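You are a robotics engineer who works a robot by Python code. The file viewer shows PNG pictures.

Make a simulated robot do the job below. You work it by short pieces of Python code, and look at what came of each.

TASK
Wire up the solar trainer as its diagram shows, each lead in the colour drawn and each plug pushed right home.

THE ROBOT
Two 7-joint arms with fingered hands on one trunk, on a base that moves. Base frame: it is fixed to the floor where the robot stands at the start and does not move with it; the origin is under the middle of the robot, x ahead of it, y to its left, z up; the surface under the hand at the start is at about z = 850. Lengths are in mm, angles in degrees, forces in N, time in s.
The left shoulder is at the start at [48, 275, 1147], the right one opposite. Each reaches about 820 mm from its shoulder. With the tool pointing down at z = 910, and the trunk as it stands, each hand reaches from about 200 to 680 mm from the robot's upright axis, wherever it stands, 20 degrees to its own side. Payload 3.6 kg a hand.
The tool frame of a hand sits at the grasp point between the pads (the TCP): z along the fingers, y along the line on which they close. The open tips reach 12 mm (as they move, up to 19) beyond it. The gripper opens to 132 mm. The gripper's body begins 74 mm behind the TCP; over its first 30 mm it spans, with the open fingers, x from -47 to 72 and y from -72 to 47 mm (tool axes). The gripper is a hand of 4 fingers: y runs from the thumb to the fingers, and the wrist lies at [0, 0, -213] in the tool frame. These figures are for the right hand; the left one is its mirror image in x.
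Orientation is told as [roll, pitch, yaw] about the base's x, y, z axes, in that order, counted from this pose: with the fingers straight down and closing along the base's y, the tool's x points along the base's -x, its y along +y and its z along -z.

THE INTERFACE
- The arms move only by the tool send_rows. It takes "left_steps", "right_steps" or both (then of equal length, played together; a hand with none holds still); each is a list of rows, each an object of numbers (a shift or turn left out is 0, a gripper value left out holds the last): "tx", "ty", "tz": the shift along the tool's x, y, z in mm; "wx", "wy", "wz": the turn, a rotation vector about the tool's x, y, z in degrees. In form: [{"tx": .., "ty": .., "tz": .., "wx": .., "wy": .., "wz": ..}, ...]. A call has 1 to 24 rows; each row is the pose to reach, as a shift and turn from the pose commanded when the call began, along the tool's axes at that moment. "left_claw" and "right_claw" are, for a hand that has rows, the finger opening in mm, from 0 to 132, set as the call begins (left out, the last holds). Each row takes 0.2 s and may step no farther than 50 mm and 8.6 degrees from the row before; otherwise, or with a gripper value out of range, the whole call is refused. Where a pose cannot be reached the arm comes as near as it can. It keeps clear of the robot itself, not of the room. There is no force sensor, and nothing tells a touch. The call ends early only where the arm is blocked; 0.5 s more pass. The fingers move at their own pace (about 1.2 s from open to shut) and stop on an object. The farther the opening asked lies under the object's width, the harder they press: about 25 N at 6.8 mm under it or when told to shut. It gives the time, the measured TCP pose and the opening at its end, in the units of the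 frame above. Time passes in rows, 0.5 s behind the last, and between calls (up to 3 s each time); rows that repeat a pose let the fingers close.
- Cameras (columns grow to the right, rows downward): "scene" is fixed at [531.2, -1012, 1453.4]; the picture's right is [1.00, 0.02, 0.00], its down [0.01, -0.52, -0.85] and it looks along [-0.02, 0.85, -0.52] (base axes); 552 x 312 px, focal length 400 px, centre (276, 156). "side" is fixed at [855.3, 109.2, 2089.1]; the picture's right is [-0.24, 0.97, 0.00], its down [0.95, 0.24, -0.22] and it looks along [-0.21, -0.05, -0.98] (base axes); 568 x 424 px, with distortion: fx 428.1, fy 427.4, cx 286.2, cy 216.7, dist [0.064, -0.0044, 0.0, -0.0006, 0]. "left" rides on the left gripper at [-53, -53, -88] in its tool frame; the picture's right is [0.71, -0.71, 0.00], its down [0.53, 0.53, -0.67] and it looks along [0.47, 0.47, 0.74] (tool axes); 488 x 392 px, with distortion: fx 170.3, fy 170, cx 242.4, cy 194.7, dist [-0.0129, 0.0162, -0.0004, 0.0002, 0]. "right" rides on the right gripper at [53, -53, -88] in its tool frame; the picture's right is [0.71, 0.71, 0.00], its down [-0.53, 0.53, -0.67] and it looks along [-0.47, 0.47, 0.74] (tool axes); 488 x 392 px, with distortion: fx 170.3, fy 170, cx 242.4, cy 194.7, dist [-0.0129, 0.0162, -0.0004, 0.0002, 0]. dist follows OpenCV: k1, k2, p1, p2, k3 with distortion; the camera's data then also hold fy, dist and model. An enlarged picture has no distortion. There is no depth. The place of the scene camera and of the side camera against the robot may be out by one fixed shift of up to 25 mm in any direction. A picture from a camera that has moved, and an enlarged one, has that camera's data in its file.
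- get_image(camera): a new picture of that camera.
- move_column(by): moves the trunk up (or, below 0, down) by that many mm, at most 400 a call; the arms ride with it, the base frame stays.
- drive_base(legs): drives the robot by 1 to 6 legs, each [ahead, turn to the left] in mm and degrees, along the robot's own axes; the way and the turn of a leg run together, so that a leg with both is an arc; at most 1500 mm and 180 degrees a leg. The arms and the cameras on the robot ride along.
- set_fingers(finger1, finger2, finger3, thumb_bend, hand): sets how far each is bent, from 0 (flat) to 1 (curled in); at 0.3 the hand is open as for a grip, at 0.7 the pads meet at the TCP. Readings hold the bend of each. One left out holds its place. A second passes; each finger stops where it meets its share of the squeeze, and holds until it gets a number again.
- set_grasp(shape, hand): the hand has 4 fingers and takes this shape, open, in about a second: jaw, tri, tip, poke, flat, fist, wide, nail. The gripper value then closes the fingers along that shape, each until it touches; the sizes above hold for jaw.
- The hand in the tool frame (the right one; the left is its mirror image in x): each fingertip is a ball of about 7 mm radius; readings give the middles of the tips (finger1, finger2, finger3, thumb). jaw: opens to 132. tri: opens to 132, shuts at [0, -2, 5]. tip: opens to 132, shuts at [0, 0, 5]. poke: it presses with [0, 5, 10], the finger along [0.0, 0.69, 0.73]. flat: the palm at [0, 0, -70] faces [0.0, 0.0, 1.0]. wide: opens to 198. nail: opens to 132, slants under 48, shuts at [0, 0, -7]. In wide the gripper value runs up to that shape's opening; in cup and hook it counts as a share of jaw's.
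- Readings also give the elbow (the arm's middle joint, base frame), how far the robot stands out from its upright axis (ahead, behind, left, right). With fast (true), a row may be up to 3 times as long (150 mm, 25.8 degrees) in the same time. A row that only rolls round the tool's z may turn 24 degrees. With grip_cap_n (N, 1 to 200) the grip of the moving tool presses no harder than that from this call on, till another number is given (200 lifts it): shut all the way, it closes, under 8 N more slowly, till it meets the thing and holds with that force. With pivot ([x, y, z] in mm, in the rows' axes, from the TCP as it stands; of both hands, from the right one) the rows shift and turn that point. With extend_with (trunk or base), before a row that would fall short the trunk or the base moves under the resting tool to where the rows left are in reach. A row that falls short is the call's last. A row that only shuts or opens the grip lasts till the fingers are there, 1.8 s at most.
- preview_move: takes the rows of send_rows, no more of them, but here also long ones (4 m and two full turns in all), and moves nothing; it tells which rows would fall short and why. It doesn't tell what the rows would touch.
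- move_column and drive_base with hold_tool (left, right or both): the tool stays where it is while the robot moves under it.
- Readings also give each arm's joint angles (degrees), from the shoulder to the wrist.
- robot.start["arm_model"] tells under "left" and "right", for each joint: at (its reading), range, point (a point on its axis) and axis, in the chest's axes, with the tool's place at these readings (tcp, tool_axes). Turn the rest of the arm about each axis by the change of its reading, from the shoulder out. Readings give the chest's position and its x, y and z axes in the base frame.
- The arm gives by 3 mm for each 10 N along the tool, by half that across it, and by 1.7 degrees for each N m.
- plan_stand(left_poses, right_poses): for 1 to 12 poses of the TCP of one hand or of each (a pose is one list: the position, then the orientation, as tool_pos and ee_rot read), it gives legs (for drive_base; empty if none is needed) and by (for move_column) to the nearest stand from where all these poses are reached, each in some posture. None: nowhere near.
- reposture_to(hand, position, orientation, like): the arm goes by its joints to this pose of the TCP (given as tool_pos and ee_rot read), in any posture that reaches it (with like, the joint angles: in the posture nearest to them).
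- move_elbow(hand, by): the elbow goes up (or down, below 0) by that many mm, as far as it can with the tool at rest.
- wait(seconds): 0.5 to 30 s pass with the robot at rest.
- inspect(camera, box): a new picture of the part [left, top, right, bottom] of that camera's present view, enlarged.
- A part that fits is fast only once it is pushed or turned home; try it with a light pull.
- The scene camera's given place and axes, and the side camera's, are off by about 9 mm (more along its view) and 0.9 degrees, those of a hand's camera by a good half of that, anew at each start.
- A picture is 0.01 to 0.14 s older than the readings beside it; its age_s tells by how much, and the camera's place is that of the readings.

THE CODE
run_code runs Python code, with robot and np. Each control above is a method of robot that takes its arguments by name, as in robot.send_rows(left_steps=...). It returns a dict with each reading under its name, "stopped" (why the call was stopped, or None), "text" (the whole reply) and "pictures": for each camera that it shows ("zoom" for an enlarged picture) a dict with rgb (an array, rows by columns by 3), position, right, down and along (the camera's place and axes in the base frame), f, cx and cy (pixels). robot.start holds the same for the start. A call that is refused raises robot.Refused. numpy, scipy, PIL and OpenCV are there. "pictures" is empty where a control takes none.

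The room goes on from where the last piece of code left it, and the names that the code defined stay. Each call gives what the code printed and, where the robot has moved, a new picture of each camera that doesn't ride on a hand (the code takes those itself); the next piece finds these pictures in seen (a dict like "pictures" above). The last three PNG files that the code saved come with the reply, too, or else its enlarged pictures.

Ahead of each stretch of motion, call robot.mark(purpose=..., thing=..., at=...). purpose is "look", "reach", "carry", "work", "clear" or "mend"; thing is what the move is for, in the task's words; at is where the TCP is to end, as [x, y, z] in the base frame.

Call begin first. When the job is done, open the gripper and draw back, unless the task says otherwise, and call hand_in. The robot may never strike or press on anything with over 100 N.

Request:
begin()

```text
The code runs in /workdir/runs/start0.
clock: 0.0
left_tool_pos: [511.1, 110.8, 1111.4]
left_ee_rot: [-0.1, 0.0, 0.0]
left_opening: 132.1
left_shape: jaw
left_bend: [0.3, 0.3, 0.3, 0.3]
left_fingertips: [[-73.5, -1.4, 4.8], [-0.8, 72.8, 5.0], [73.1, 0.1, 4.9], [0.2, -72.8, 4.9]]
left_joint angles: [103.8, 37.6, -65.4, 71.1, -77.8, 106.2, -31.6]
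left_elbow: [342.8, 328.9, 1240.2]
right_tool_pos: [341.0, -243.7, 1100.4]
right_ee_rot: [-0.1, 0.1, 0.1]
right_opening: 131.9
right_shape: jaw
right_bend: [0.3, 0.3, 0.3, 0.3]
right_fingertips: [[72.5, -0.3, 5.3], [-0.2, 72.4, 5.0], [-72.6, 0.4, 5.0], [-0.5, -73.4, 4.4]]
right_joint angles: [84.6, 68.7, -42.5, 122.3, -64.8, 110.3, 168.6]
right_elbow: [261.6, -498.3, 1200.7]
trunk travel left (down, up): [-400.0, 276.0]
robot x, y, heading: [0.5, -1.3, 0.1]
stands out: [592.0, 250.0, 400.0, 568.0]
chest position: [9.7, -0.3, 1122.8]
chest axes: [[0.9992, 0.0, -0.039], [0.0, 1.0, 0.0], [0.039, 0.0, 0.9992]]
at 0 s; pictures: scene, side
```

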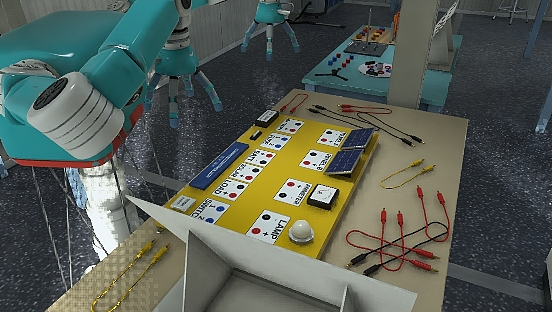

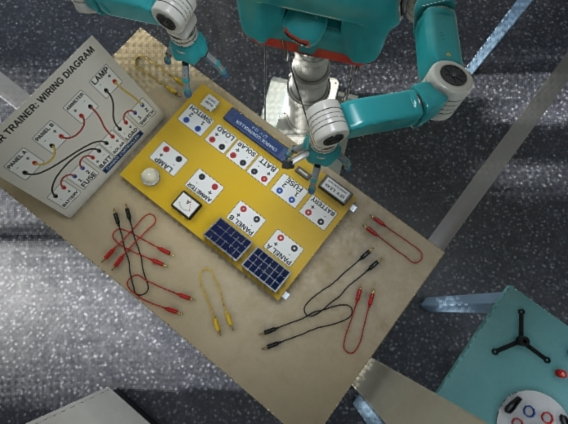

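```python
import pickle, cv2
from PIL import Image
print(robot.start.keys())
print(robot.start['arm_model'])
for k,v in robot.start['pictures'].items():
    print(k,{a:b for a,b in v.items() if a!='rgb'})
def save(img,name):
    Image.fromarray(np.asarray(img).astype(np.uint8)).save(name)
r=robot.inspect(camera='side',box=[0,30,180,225])
print(r.keys(), r['text'])
z=r['pictures']['zoom'];print(z['rgb'].shape,{a:b for a,b in z.items() if a!='rgb'})
save(z['rgb'],'a.png')
r=robot.inspect(camera='side',box=[110,70,370,310])
save(r['pictures']['zoom']['rgb'],'b.png')
```

```text
dict_keys(['stopped', 'text', 'clock', 'left_tool_pos', 'left_ee_rot', 'left_opening', 'left_shape', 'left_bend', 'left_fingertips', 'left_joint angles', 'left_elbow', 'right_tool_pos', 'right_ee_rot', 'right_opening', 'right_shape', 'right_bend', 'right_fingertips', 'right_joint angles', 'right_elbow', 'trunk travel left (down, up)', 'robot x, y, heading', 'stands out', 'chest position', 'chest axes', 'pictures', 'arm_model'])
{'left': {'at': [103.79, 37.56, -65.41, 71.11, -77.84, 106.18, -31.56], 'range': [[-66.0, 170.0], [-23.0, 147.0], [-147.0, 147.0], [2.0, 144.0], [-164.0, 164.0], [-115.0, 115.0], [-172.0, 172.0]], 'point': [[18.9, 214.6, 1.5], [38.4, 275.3, 25.3], [123.5, 300.2, 55.0], [328.4, 330.6, 130.3], [396.8, 271.6, 164.5], [493.1, 111.3, 222.9], [495.2, 111.3, 168.0]], 'axis': [[0.0003, -0.9553, -0.2955], [-0.2392, -0.287, 0.9276], [-0.9101, -0.2666, -0.3172], [0.3583, -0.1219, -0.9256], [-0.4915, 0.8183, -0.2981], [0.8514, 0.5235, 0.0331], [-0.0389, 0.0001, 0.9992]], 'slides': [False, False, False, False, False, False, False], 'tcp': [501.4, 111.3, 10.2], 'tool_axes': [[-0.9992, -0.0001, -0.0389], [-0.0001, 1.0, -0.0001], [0.0389, -0.0001, -0.9992]]}, 'right': {'at': [84.65, 68.69, -42.49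, 122.28, -64.78, 110.34, 168.6], 'range': [[-66.0, 170.0], [-23.0, 147.0], [-147.0, 147.0], [2.0, 144.0], [-164.0, 164.0], [-115.0, 115.0], [-172.0, 172.0]], 'point': [[18.9, -214.6, 1.5], [38.9, -277.2, 18.9], [96.9, -348.8, 35.4], [249.5, -498.2, 89.4], [289.9, -422.9, 134.7], [323.5, -242.9, 204.1], [325.6, -242.9, 149.2]], 'axis': [[-0.0003, -0.9553, 0.2955], [-0.0923, -0.2943, -0.9513], [0.6196, -0.7648, 0.1764], [-0.5124, -0.2239, 0.829], [0.1717, 0.9192, 0.3544], [-0.9795, 0.1976, -0.038], [0.0388, -0.0001, -0.9993]], 'slides': [False, False, False, False, False, False, False], 'tcp': [331.8, -242.9, -8.6], 'tool_axes': [[-0.9993, 0.0, -0.0388], [0.0, 1.0, -0.0001], [0.0388, -0.0001, -0.9993]]}}
scene {'position': array([  531.2, -1012. ,  1453.4]), 'right': array([0.9998, 0.0186, 0.    ]), 'down': array([ 0.0097, -0.5209, -0.8536]), 'along': array([-0.0159,  0.8534, -0.521 ]), 'f': 399.9, 'cx': 276.0, 'cy': 156.0, 'age_s': 0.116}
right {'position': array([ 288.9, -297.1, 1187.9]), 'right': array([-0.7068,  0.7074,  0.0023]), 'down': array([0.5279, 0.5252, 0.6674]), 'along': array([ 0.471 ,  0.4729, -0.7447]), 'f': 170.3, 'cx': 242.4, 'cy': 194.7, 'fy': 170.0, 'dist': array([-0.0129,  0.0162, -0.0004,  0.0002,  0.    ]), 'model': 'radial', 'age_s': 0.04}
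left {'position': array([ 565.1,   58.7, 1199.5]), 'right': array([-7.070e-01, -7.072e-01,  3.000e-04]), 'down': array([-0.5253,  0.5255,  0.6692]), 'along': array([-0.4734,  0.473 , -0.7431]), 'f': 170.3, 'cx': 242.4, 'cy': 194.7, 'fy': 170.0, 'dist': array([-0.0129,  0.0162, -0.0004,  0.0002,  0.    ]), 'model': 'radial', 'age_s': 0.051}
side {'position': array([ 855.3,  109.2, 2089.1]), 'right': array([-0.2448,  0.9696,  0.    ]), 'down': array([ 0.9466,  0.239 , -0.2165]), 'along': array([-0.2099, -0.053 , -0.9763]), 'f': 428.1, 'cx': 286.2, 'cy': 216.7, 'fy': 427.4, 'dist': array([ 0.064 , -0.0044,  0.    , -0.0006,  0.    ]), 'model': 'radial', 'age_s': 0.099}
dict_keys(['stopped', 'text', '2.19 times; it has an f, cx and cy of its own', 'pictures']) 2.19 times; it has an f, cx and cy of its own
(421, 568, 3) {'position': array([ 855.3,  109.2, 2089.1]), 'right': array([-0.2448,  0.9696,  0.    ]), 'down': array([ 0.9466,  0.239 , -0.2165]), 'along': array([-0.2099, -0.053 , -0.9763]), 'f': 937.1, 'cx': 635.0, 'cy': 402.9, 'age_s': 0.099}
at 0 s; pictures: a.png, b.png
```

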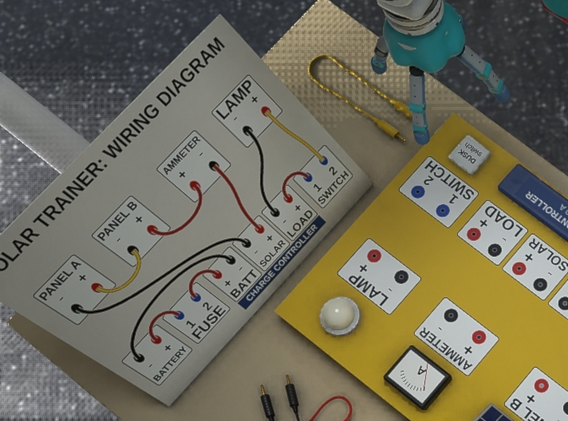

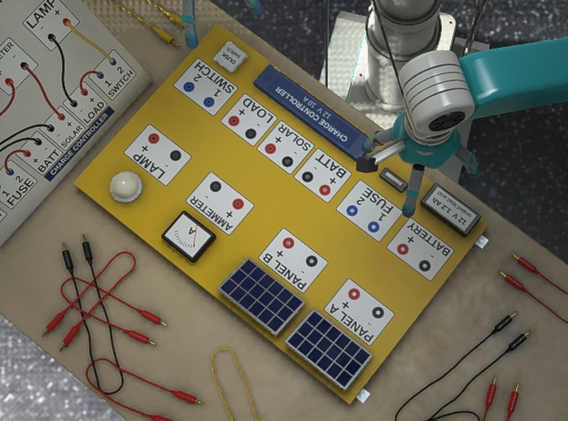

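```python
def zoom(cam,box,name,scale=1):
    r=robot.inspect(camera=cam,box=list(box))
    z=r['pictures']['zoom']
    im=z['rgb']
    if scale!=1: im=cv2.resize(im,None,fx=scale,fy=scale,interpolation=cv2.INTER_CUBIC)
    save(im,name)
    return z
za=zoom('side',[0,120,115,215],'a.png',2)
zb=zoom('side',[50,55,165,160],'b.png',2)
zc=zoom('side',[120,40,230,125],'c.png',2)
```

```text
at 0 s; pictures: a.png, b.png, c.png
```

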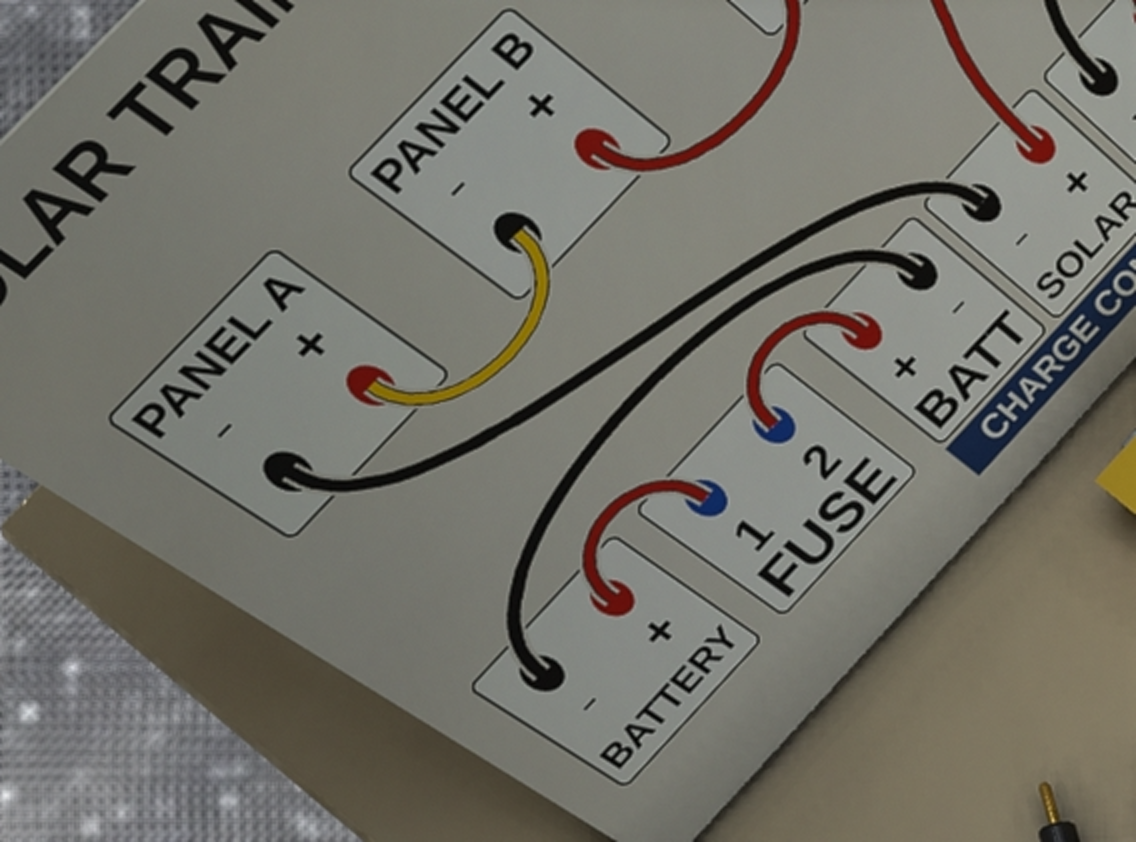

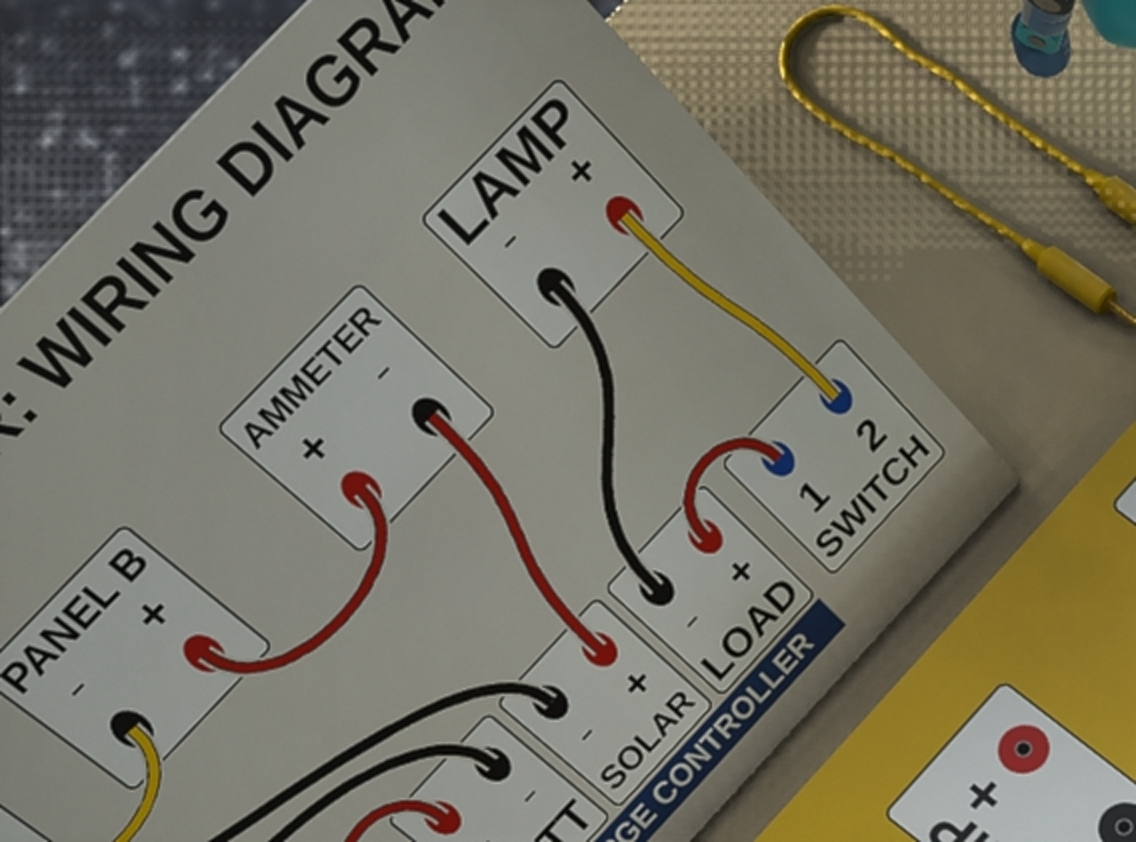

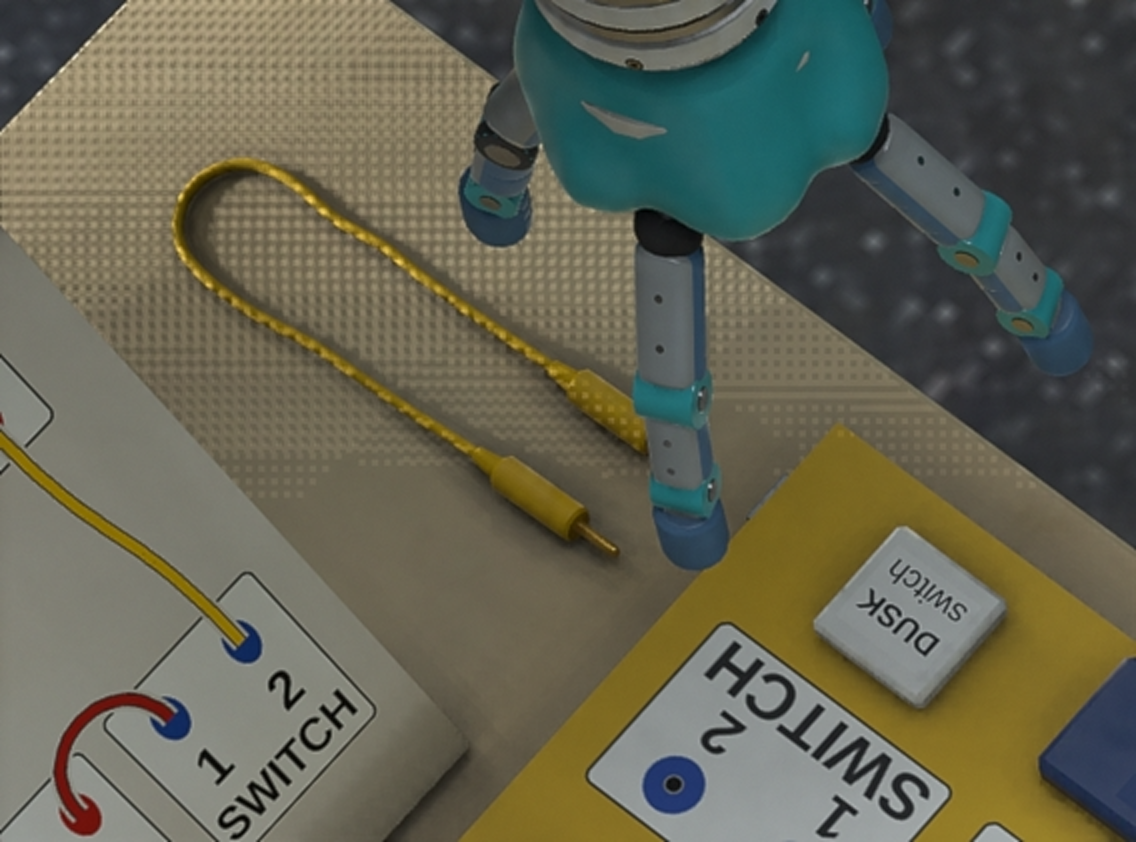

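```python
zd=zoom('side',[90,195,250,345],'a.png',2)
ze=zoom('side',[250,200,440,360],'b.png',2)
zf=zoom('scene',[330,160,470,290],'c.png',2)
```

```text
at 0 s; pictures: a.png, b.png, c.png
```

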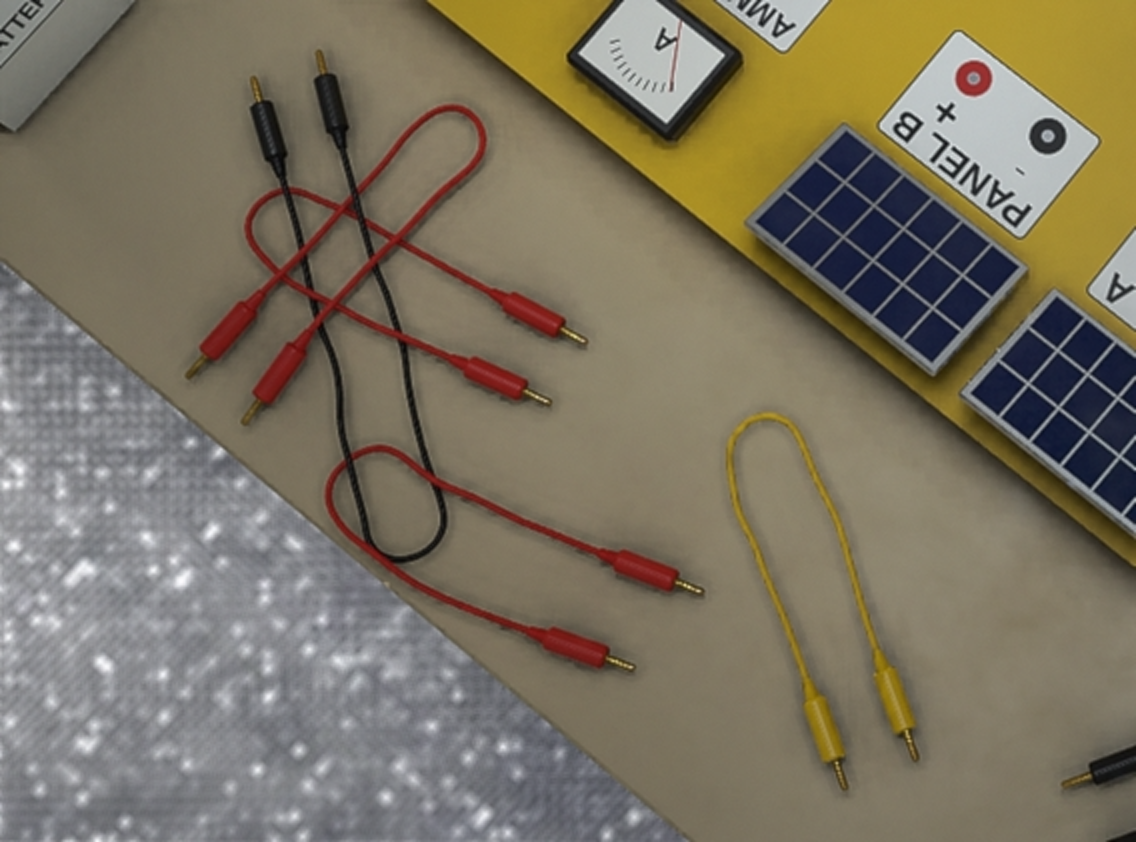

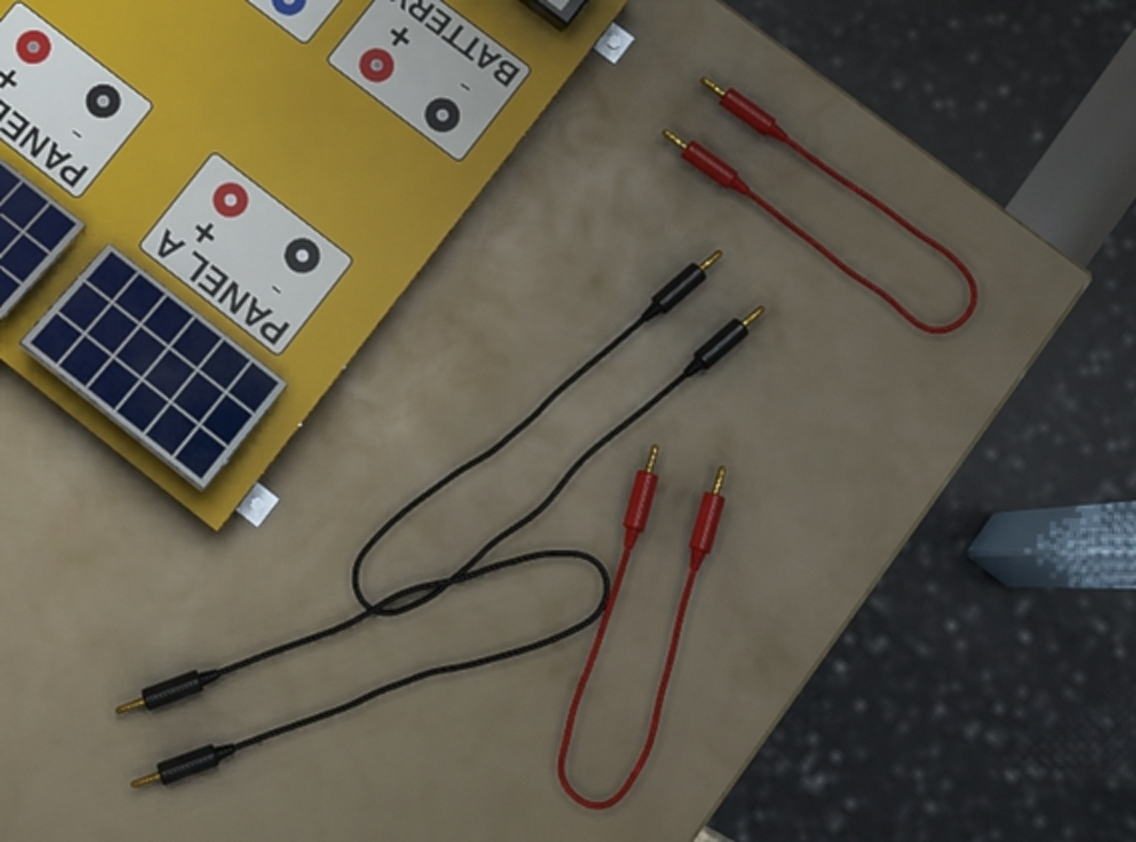

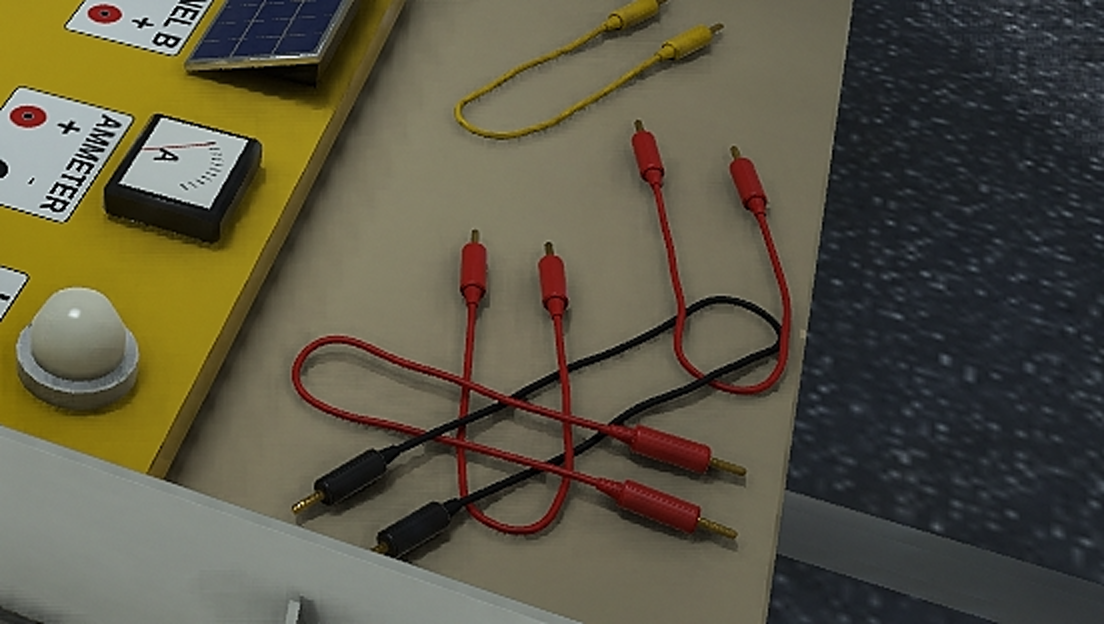

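```python
import time
rl=robot.get_image(camera='left'); rr=robot.get_image(camera='right')
print(rl['text'])
print(rl.keys())
save(cv2.resize(rl['pictures']['left']['rgb'],None,fx=2,fy=2,interpolation=cv2.INTER_CUBIC),'a.png')
save(cv2.resize(rr['pictures']['right']['rgb'],None,fx=2,fy=2,interpolation=cv2.INTER_CUBIC),'b.png')
zg=zoom('scene',[120,0,330,135],'c.png',2)
```

```text
taken
dict_keys(['stopped', 'text', 'taken', 'pictures'])
at 0 s; pictures: a.png, b.png, c.png
```

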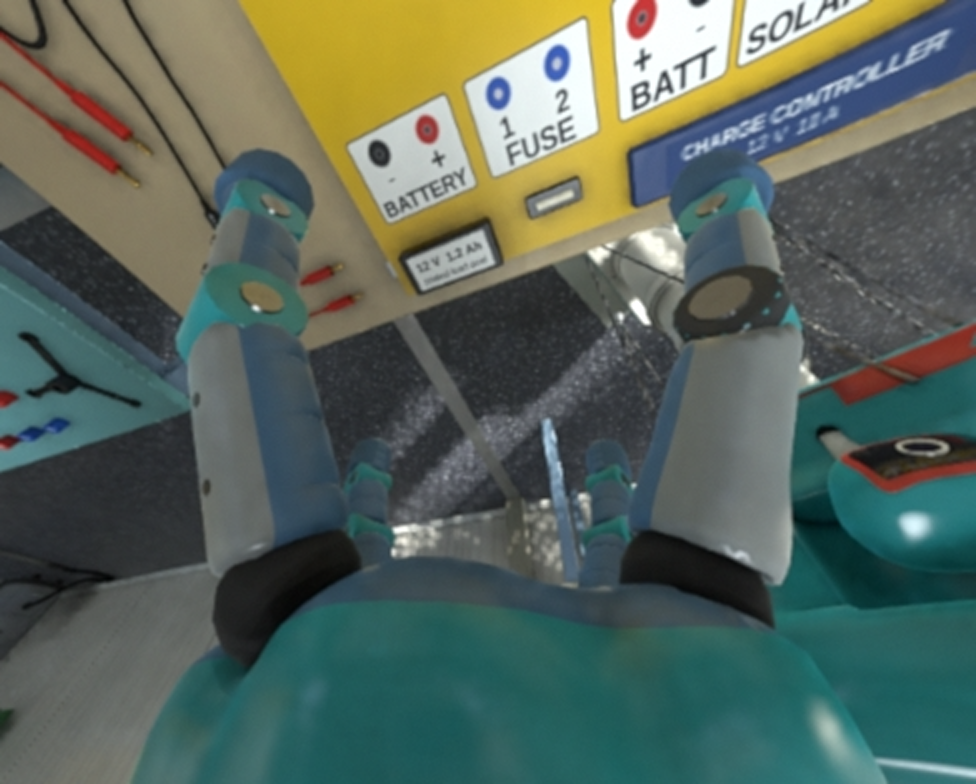

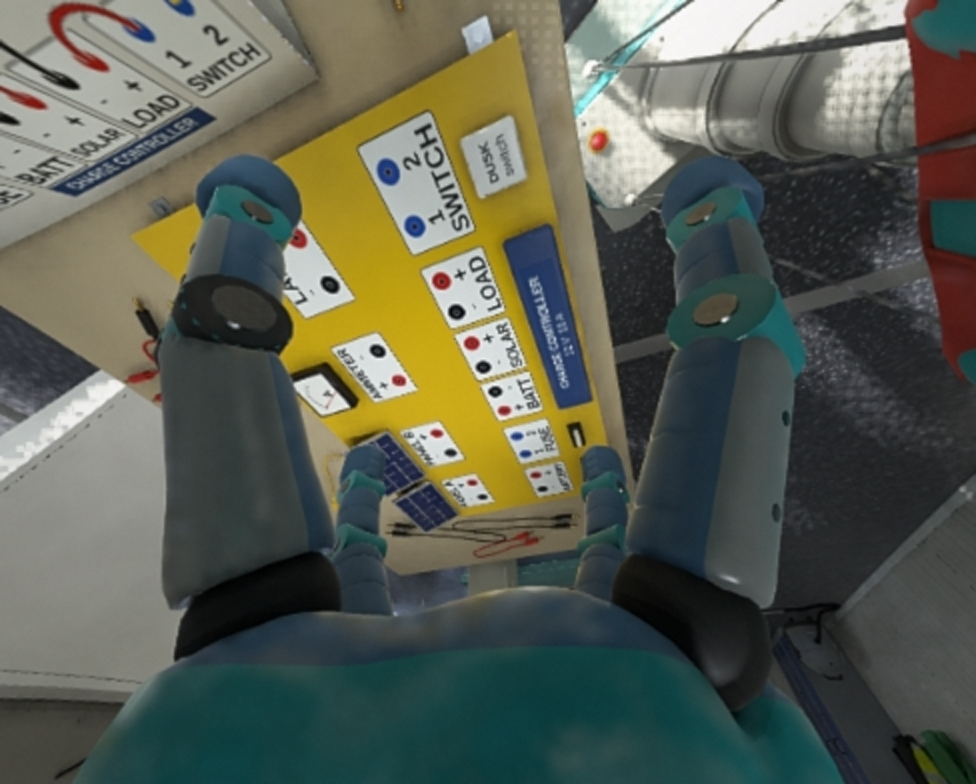

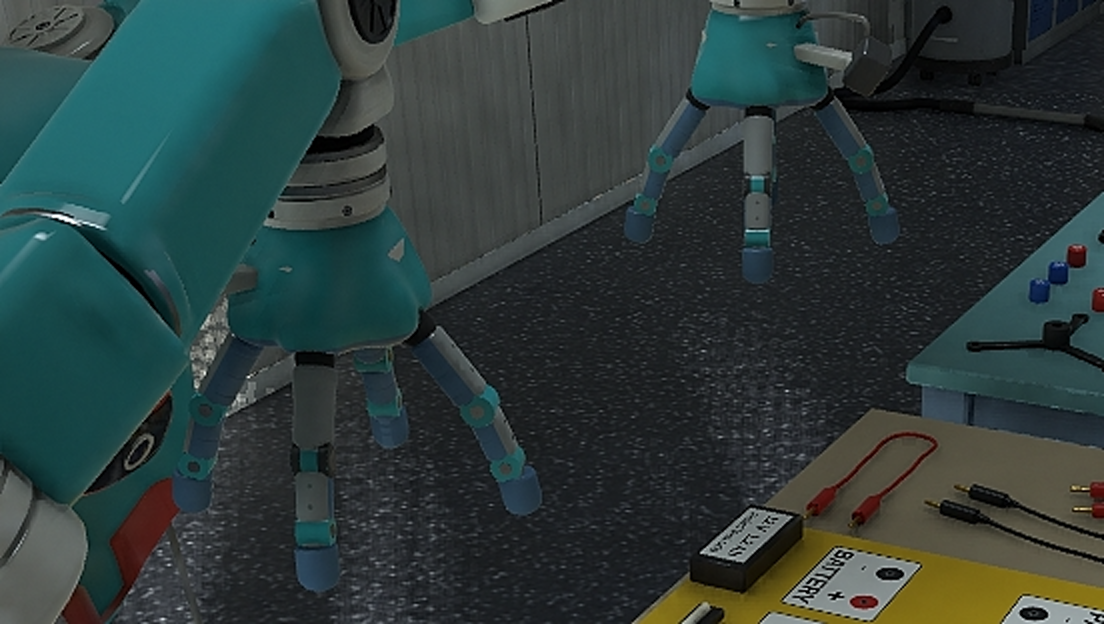

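```python
src = r'''
import numpy as np, cv2, pickle, time
from PIL import Image
from scipy.spatial.transform import Rotation as Rot
from scipy.optimize import least_squares
def save(img,name):
    Image.fromarray(np.clip(np.asarray(img),0,255).astype(np.uint8)).save(name)
def camR(c):
    R=np.stack([c['right'],c['down'],c['along']],1).astype(float)
    u,s,vt=np.linalg.svd(R); return u@vt
R0=np.diag([-1.,1.,-1.])
def rpy2R(r): return Rot.from_euler('xyz',r,degrees=True).as_matrix()@R0
def R2rpy(R): return Rot.from_matrix(R@R0.T).as_euler('xyz',degrees=True)
def rv(v): return Rot.from_rotvec(np.radians(np.asarray(v,float))).as_matrix()
def unit(v):
    v=np.asarray(v,float); return v/np.linalg.norm(v)
SIZE={'side':(568,424),'scene':(552,312),'left':(488,392),'right':(488,392)}
F0={'side':428.1,'scene':399.9,'left':170.3,'right':170.3}
'''
exec(src)
open('lib0.py','w').write(src)
for box in ([200,150,295,221],[200,150,300,200],[100,100,150,200]):
    r=robot.inspect(camera='side',box=box); z=r['pictures']['zoom']; print(r['text'],z['rgb'].shape,z['f'],z['cx'],z['cy'])
for box in ([200,150,281,215],[200,150,240,182]):
    r=robot.inspect(camera='left',box=box); z=r['pictures']['zoom']; print(r['text'],z['rgb'].shape,z['f'],z['cx'],z['cy'])
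for box in ([200,150,292,202],):
    t=time.time();r=robot.inspect(camera='scene',box=box); z=r['pictures']['zoom']; print(r['text'],z['rgb'].shape,z['f'],z['cx'],z['cy'],time.time()-t)
save(z['rgb'],'a.png')
```

```text
5.93 times; it has an f, cx and cy of its own (421, 568, 3) 2537.3 512.6 395.5
5.69 times; it has an f, cx and cy of its own (421, 568, 3) 2437.5 489.5 447.8
4.25 times; it has an f, cx and cy of its own (421, 568, 3) 1821.0 961.3 491.5
6.01 times; it has an f, cx and cy of its own (392, 488, 3) 1023.0 255.2 269.4
12.18 times; it has an f, cx and cy of its own (392, 488, 3) 2074.2 517.1 546.3
6.00 times; it has an f, cx and cy of its own (312, 552, 3) 2399.5 456.0 36.0 0.3459186553955078
at 0 s; pictures: a.png
```

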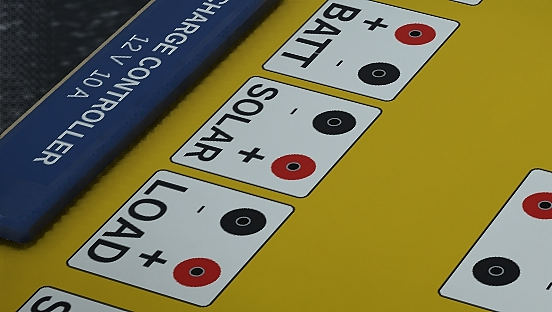

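```python
src2 = r'''
def mosaic(cam,box,zm=6.0):
    W,H=SIZE[cam]; tw,th=W/zm,H/zm
    l,t,r_,b=box
    nx=max(1,int(np.ceil((r_-l-tw)/(tw*0.88)))+1); ny=max(1,int(np.ceil((b-t-th)/(th*0.88)))+1)
    tiles=[]
    for y in (np.linspace(t,b-th,ny) if ny>1 else [(t+b-th)/2]):
        for x in (np.linspace(l,r_-tw,nx) if nx>1 else [(l+r_-tw)/2]):
            x=min(max(x,0),W-tw); y=min(max(y,0),H-th)
            tiles.append(robot.inspect(camera=cam,box=[float(x),float(y),float(x+tw),float(y+th)])['pictures']['zoom'])
    f=F0[cam]*zm
    ext=np.array([[-z['cx']/z['f'],-z['cy']/z['f'],(z['rgb'].shape[1]-z['cx'])/z['f'],(z['rgb'].shape[0]-z['cy'])/z['f']] for z in tiles])
    cx=-ext[:,0].min()*f; cy=-ext[:,1].min()*f
    w=int(ext[:,2].max()*f+cx); h=int(ext[:,3].max()*f+cy)
    acc=np.zeros((h,w,3),np.float32); wt=np.zeros((h,w),np.float32)
    for z in tiles:
        s=f/z['f']
        M=np.array([[s,0,(0.5-z['cx'])*s+cx-0.5],[0,s,(0.5-z['cy'])*s+cy-0.5]])
        hh,ww=z['rgb'].shape[:2]
        m=np.minimum.outer(np.minimum(np.arange(hh),np.arange(hh)[::-1]),np.minimum(np.arange(ww),np.arange(ww)[::-1])).astype(np.float32)
        m=np.clip(m,0,25)+1e-3
        mm=cv2.warpAffine(m,M,(w,h))
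        acc+=cv2.warpAffine(z['rgb'].astype(np.float32),M,(w,h),flags=cv2.INTER_CUBIC,borderMode=cv2.BORDER_REPLICATE)*mm[...,None]; wt+=mm
    out=dict(tiles[0]); out.update(rgb=np.clip(acc/np.maximum(wt,1e-6)[...,None],0,255).astype(np.uint8),f=f,cx=cx,cy=cy,cam=cam)
    return out
def projn(c,P):
    q=(np.asarray(P,float)-c['position'])@camR(c)
    return np.stack([q[...,0]/q[...,2]*c['f']+c['cx'],q[...,1]/q[...,2]*c['f']+c['cy']],-1)
def backn(c,uv,z):
    d=camR(c)@np.array([(uv[0]-c['cx'])/c['f'],(uv[1]-c['cy'])/c['f'],1.])
    return c['position']+d*(z-c['position'][2])/d[2]
'''
exec(src2); open('lib1.py','w').write(src2)
t=time.time()
Ms=mosaic('side',[0,20,450,424]); Mc=mosaic('scene',[80,0,480,312])
Ml=mosaic('left',[0,0,488,280],4); Mr=mosaic('right',[60,0,400,300],4)
print(time.time()-t,[m['rgb'].shape for m in (Ms,Mc,Ml,Mr)])
pickle.dump((Ms,Mc,Ml,Mr),open('m0.pkl','wb'))
save(cv2.resize(Ms['rgb'],None,fx=.5,fy=.5,interpolation=cv2.INTER_AREA),'a.png')
save(cv2.resize(Mc['rgb'],None,fx=.5,fy=.5,interpolation=cv2.INTER_AREA),'b.png')
```

```text
125.88950967788696 [(2398, 2664, 3), (1871, 2399, 3), (1119, 1920, 3), (1198, 1360, 3)]
at 0 s; pictures: a.png, b.png
```

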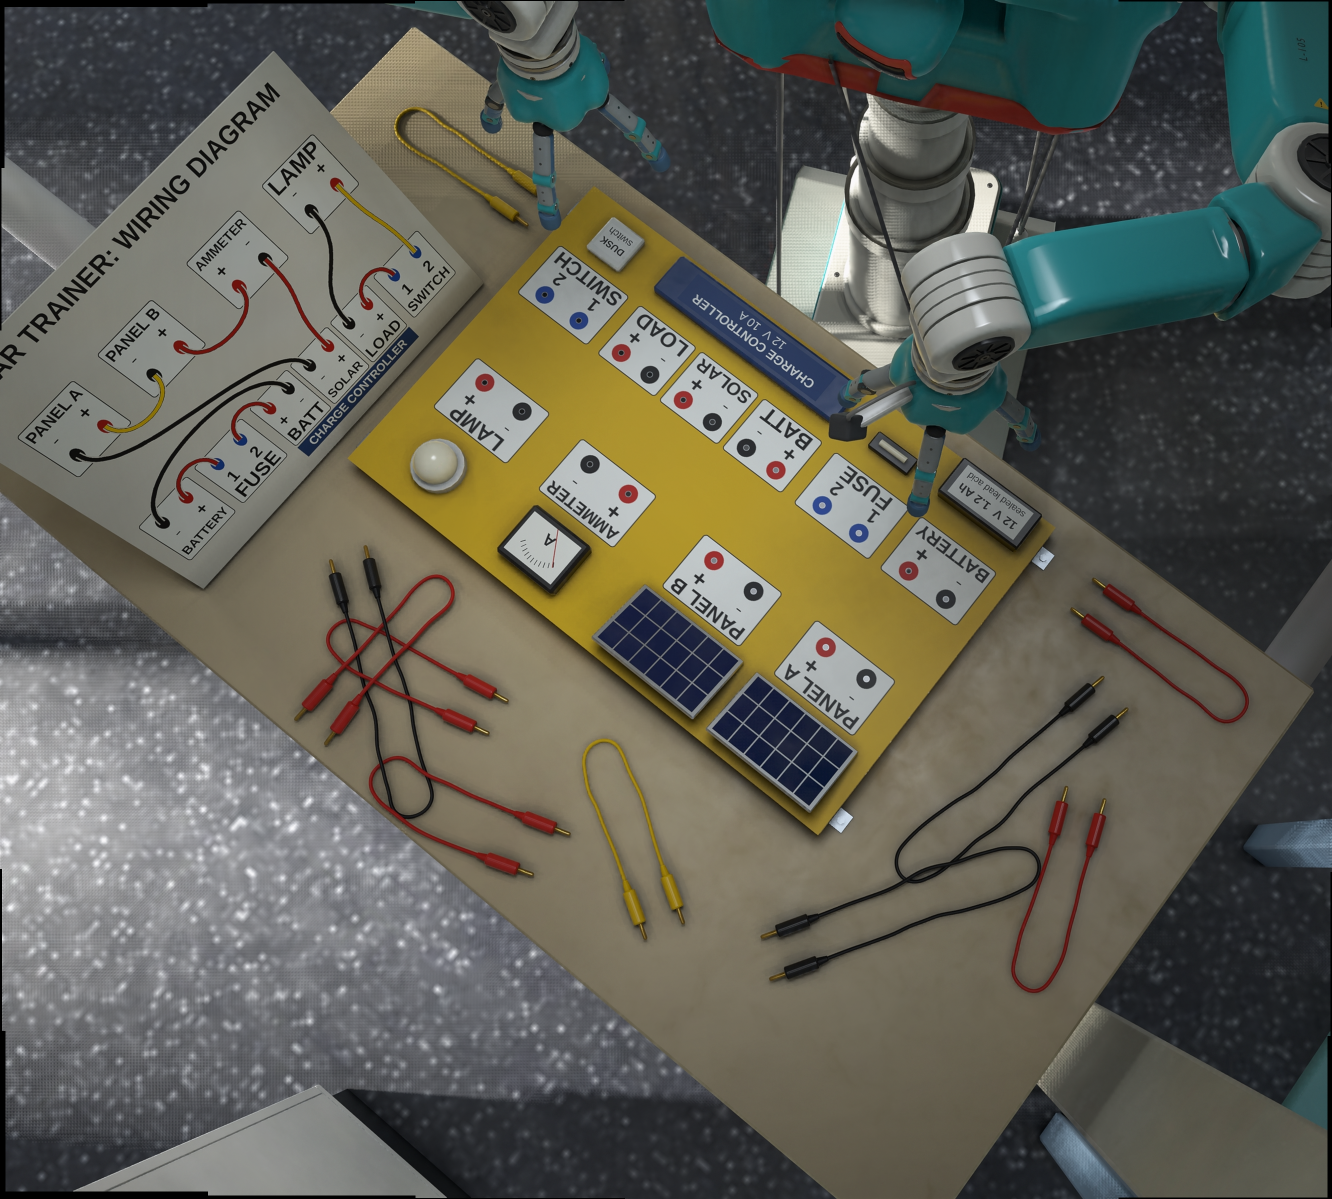

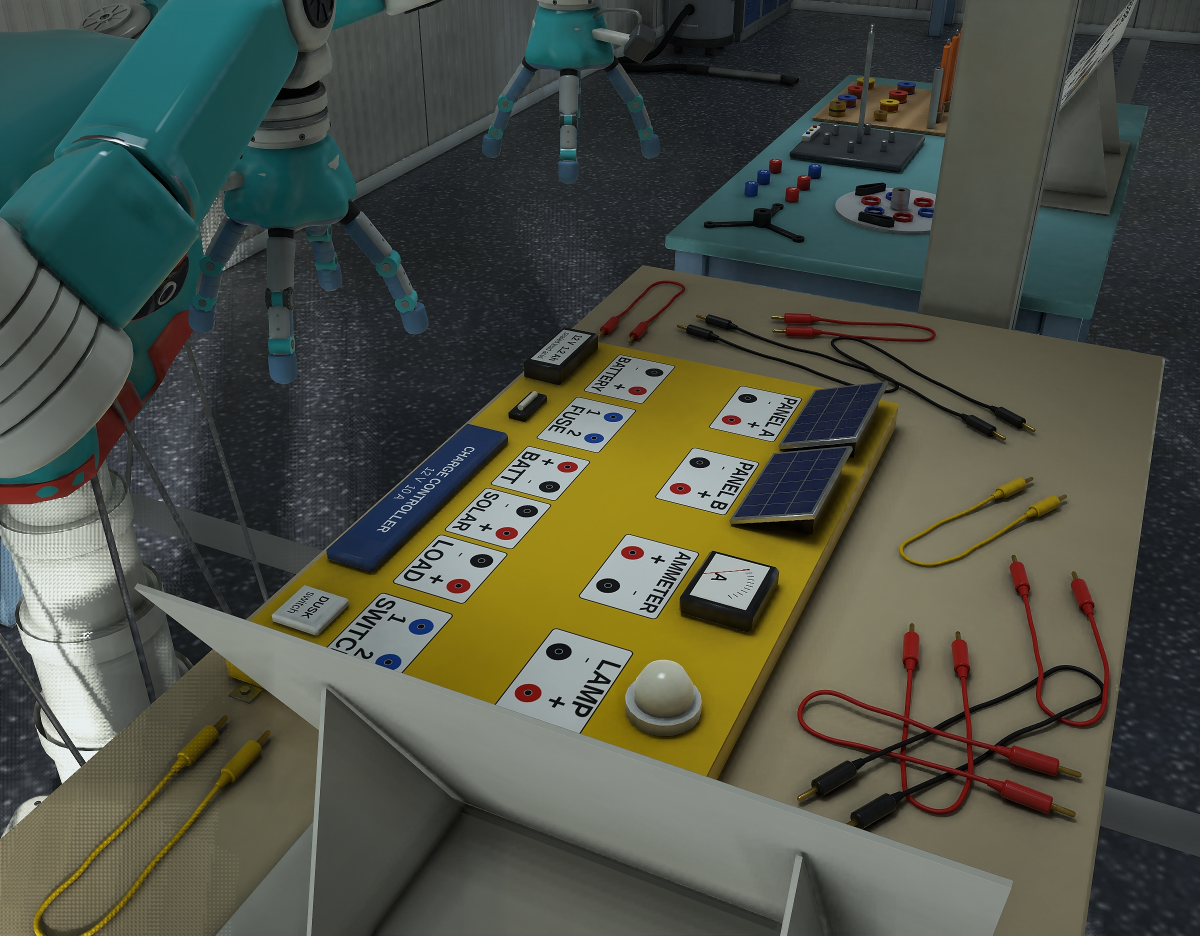

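```python
names=['SW2','SW1','LOAD+','LOAD-','SOL+','SOL-','BATT-','BATT+','F2','F1','BY+','BY-','LAMP+','LAMP-','AM-','AM+','PB+','PB-','PA+','PA-']
g_s=[(545,294),(578,320),(621,352),(649,374),(683,399),(712,421),(746,447),(775,470),(822,505),(858,533),(908,571),(945,599),(484,382),(521,411),(590,464),(628,493),(713,560),(753,591),(825,647),(866,679)]
g_c=[None,(421,626),(458,586),(481,561),(506,533),(527,511),(549,486),(567,467),(594,438),(613,417),(637,391),(654,372),(527,692),(558,651),(608,585),(632,552),(680,488),(699,463),(731,420),(747,398)]
src3=r'''
from scipy import ndimage as ndi
def disc_center(img,uv,rad,dbg=False):
    # outer rim of the coloured disc against the white label, sub-pixel, ellipse fit
    g=img.astype(np.float32)[...,1]
    c=np.array(uv,float)
    for it in range(3):
        pts=[]
        ang=np.linspace(0,2*np.pi,72,endpoint=False); rr=np.linspace(0.35*rad,1.7*rad,90)
        X=c[0]-.5+np.outer(np.cos(ang),rr); Y=c[1]-.5+np.outer(np.sin(ang),rr)
        V=ndi.map_coordinates(g,[Y,X],order=1,mode='nearest')
        lo=np.percentile(V,15); hi=np.percentile(V,80); th=(lo+hi)/2
        for a,v in zip(ang,V):
            k=np.where((v[:-1]<th)&(v[1:]>=th))[0]
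            if len(k):
                k=k[0]; r_=rr[k]+(rr[1]-rr[0])*(th-v[k])/(v[k+1]-v[k]); pts.append(c+r_*np.array([np.cos(a),np.sin(a)]))
        if len(pts)<25: return None
        pts=np.array(pts,np.float32); keep=np.ones(len(pts),bool)
        for j in range(4):
            (x,y),(w,h),an=cv2.fitEllipse(pts[keep])
            d=pts-[x,y]; ca,sa=np.cos(np.radians(an)),np.sin(np.radians(an))
            e=np.hypot((d[:,0]*ca+d[:,1]*sa)/(w/2),(-d[:,0]*sa+d[:,1]*ca)/(h/2))-1
            keep=np.abs(e)<max(0.03,2.5*np.median(np.abs(e)))
        c=np.array([x,y])
    return c,(w,h,an),float(np.mean(np.abs(e)<0.05)*len(pts)/72)
'''
exec(src3); open('lib2.py','w').write(src3)
obs_s={};obs_c={}
for n,a,b in zip(names,g_s,g_c):
    r=disc_center(Ms['rgb'],np.array(a)*2.,20); obs_s[n]=r[0]
    s=f"{n} {r[0].round(1)} {np.round(r[1],1)} {r[2]:.2f}"
    if b:
        r=disc_center(Mc['rgb'],np.array(b)*2.,19); obs_c[n]=r[0]; s+=f" | {r[0].round(1)} {np.round(r[1],1)} {r[2]:.2f}"
    print(s)
def tri(cs,uvs):
    A=np.zeros((3,3));b=np.zeros(3)
    for c,uv in zip(cs,uvs):
        d=unit(camR(c)@np.array([(uv[0]-c['cx'])/c['f'],(uv[1]-c['cy'])/c['f'],1.]))
        P=np.eye(3)-np.outer(d,d);A+=P;b+=P@c['position']
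    return np.linalg.solve(A,b)
for n in obs_c: print(n,tri([Ms,Mc],[obs_s[n],obs_c[n]]).round(1))
save(cv2.resize(Ml['rgb'],None,fx=.6,fy=.6,interpolation=cv2.INTER_AREA),'a.png')
save(cv2.resize(Mr['rgb'],None,fx=.8,fy=.8,interpolation=cv2.INTER_AREA),'b.png')
```

```text
SW2 [1089.7  589.8] [34.7 37.9 74.8] 1.00
SW1 [1157.8  641.4] [34.7 37.8 71. ] 1.00 | [ 842.3 1253.7] [31.3 50.4 83.3] 0.78
LOAD+ [1242.5  706. ] [35.5 38.1 77.4] 1.00 | [ 916.9 1172.4] [29.  48.1 84.6] 1.00
LOAD- [1299.8  749.5] [35.4 38.1 72.4] 1.00 | [ 963.2 1121.9] [27.1 46.3 86.3] 1.00
SOL+ [1366.6  800.1] [36.  38.2 79.9] 1.00 | [1013.5 1067.1] [25.7 44.9 86.8] 1.00
SOL- [1424.8  844.2] [36.3 38.3 81.3] 1.00 | [1054.2 1022.7] [24.3 43.7 87.7] 1.00
BATT- [1492.8  895.8] [36.6 38.6 84. ] 1.00 | [1099.   973.9] [22.8 42.3 88.5] 1.00
BATT+ [1551.9  940.6] [36.9 38.7 85.6] 1.00 | [1135.2  934.3] [21.7 41.2 89.1] 1.00
F2 [1644.6 1011. ] [37.3 38.7 82. ] 1.00 | [1188.2  876.7] [19.9 39.5 90.3] 1.00
F1 [1717.7 1066.5] [37.9 39.1 96.9] 1.00 | [1226.7  834.6] [19.1 38.4 90.2] 1.00
BY+ [1817.3 1142.1] [ 38.2  39.3 106.2] 1.00 | [1275.1  781.7] [17.4 37.  91.1] 1.00
BY- [1891.7 1198.5] [ 38.5  39.9 109.7] 1.00 | [1308.7  745.1] [16.4 36.3 91.2] 1.00
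LAMP+ [969.7 765.4] [35.5 38.6 68.2] 1.00 | [1055.7 1386.2] [36.7 52.5 86.6] 0.78
LAMP- [1044.1  823.2] [36.  38.7 69.6] 1.00 | [1117.8 1303.6] [33.8 51.3 88.2] 0.88
AM- [1180.1  928.7] [36.7 39.  70.9] 1.00 | [1216.2 1171.4] [29.2 47.7 90.4] 1.00
AM+ [1256.7  988.2] [37.3 39.1 71.1] 1.00 | [1265.1 1105.8] [26.9 45.9 91.3] 1.00
PB+ [1428.1 1121.3] [38.1 39.4 74.6] 1.00 | [1360.7  977.5] [23.  42.4 92.4] 1.00
PB- [1507.2 1182.7] [38.5 39.5 78.3] 1.00 | [1399.5  925.5] [21.4 41.1 92.9] 1.00
PA+ [1651.6 1294.7] [39.4 40.  91.4] 1.00 | [1463.1  840.2] [19.  38.8 93.6] 1.00
PA- [1732.9 1358. ] [ 39.8  40.2 113.3] 1.00 | [1495.3  796.9] [17.9 37.6 93.6] 1.00
SW1 [ 389.4 -286.2  864.5]
LOAD+ [ 412.6 -234.1  864.7]
LOAD- [ 428.2 -199.3  865. ]
SOL+ [ 446.1 -159.1  865.2]
SOL- [ 461.6 -124.4  865.5]
BATT- [479.6 -84.1 865.9]
BATT+ [495.  -49.5 866.2]
F2 [519.1   4.3 866.7]
F1 [537.9  46.2 867.2]
BY+ [563.2 102.7 867.8]
BY- [581.9 144.3 868.4]
LAMP+ [ 476.8 -359.2  863.9]
LAMP- [ 497.3 -313.4  864.1]
AM- [ 534.  -231.   864.6]
AM+ [ 554.4 -185.3  864.9]
PB+ [599.3 -84.6 865.7]
PB- [619.7 -39.  866.2]
PA+ [656.3  42.9 867.1]
PA- [676.7  88.3 867.7]
at 0 s; pictures: a.png, b.png
```

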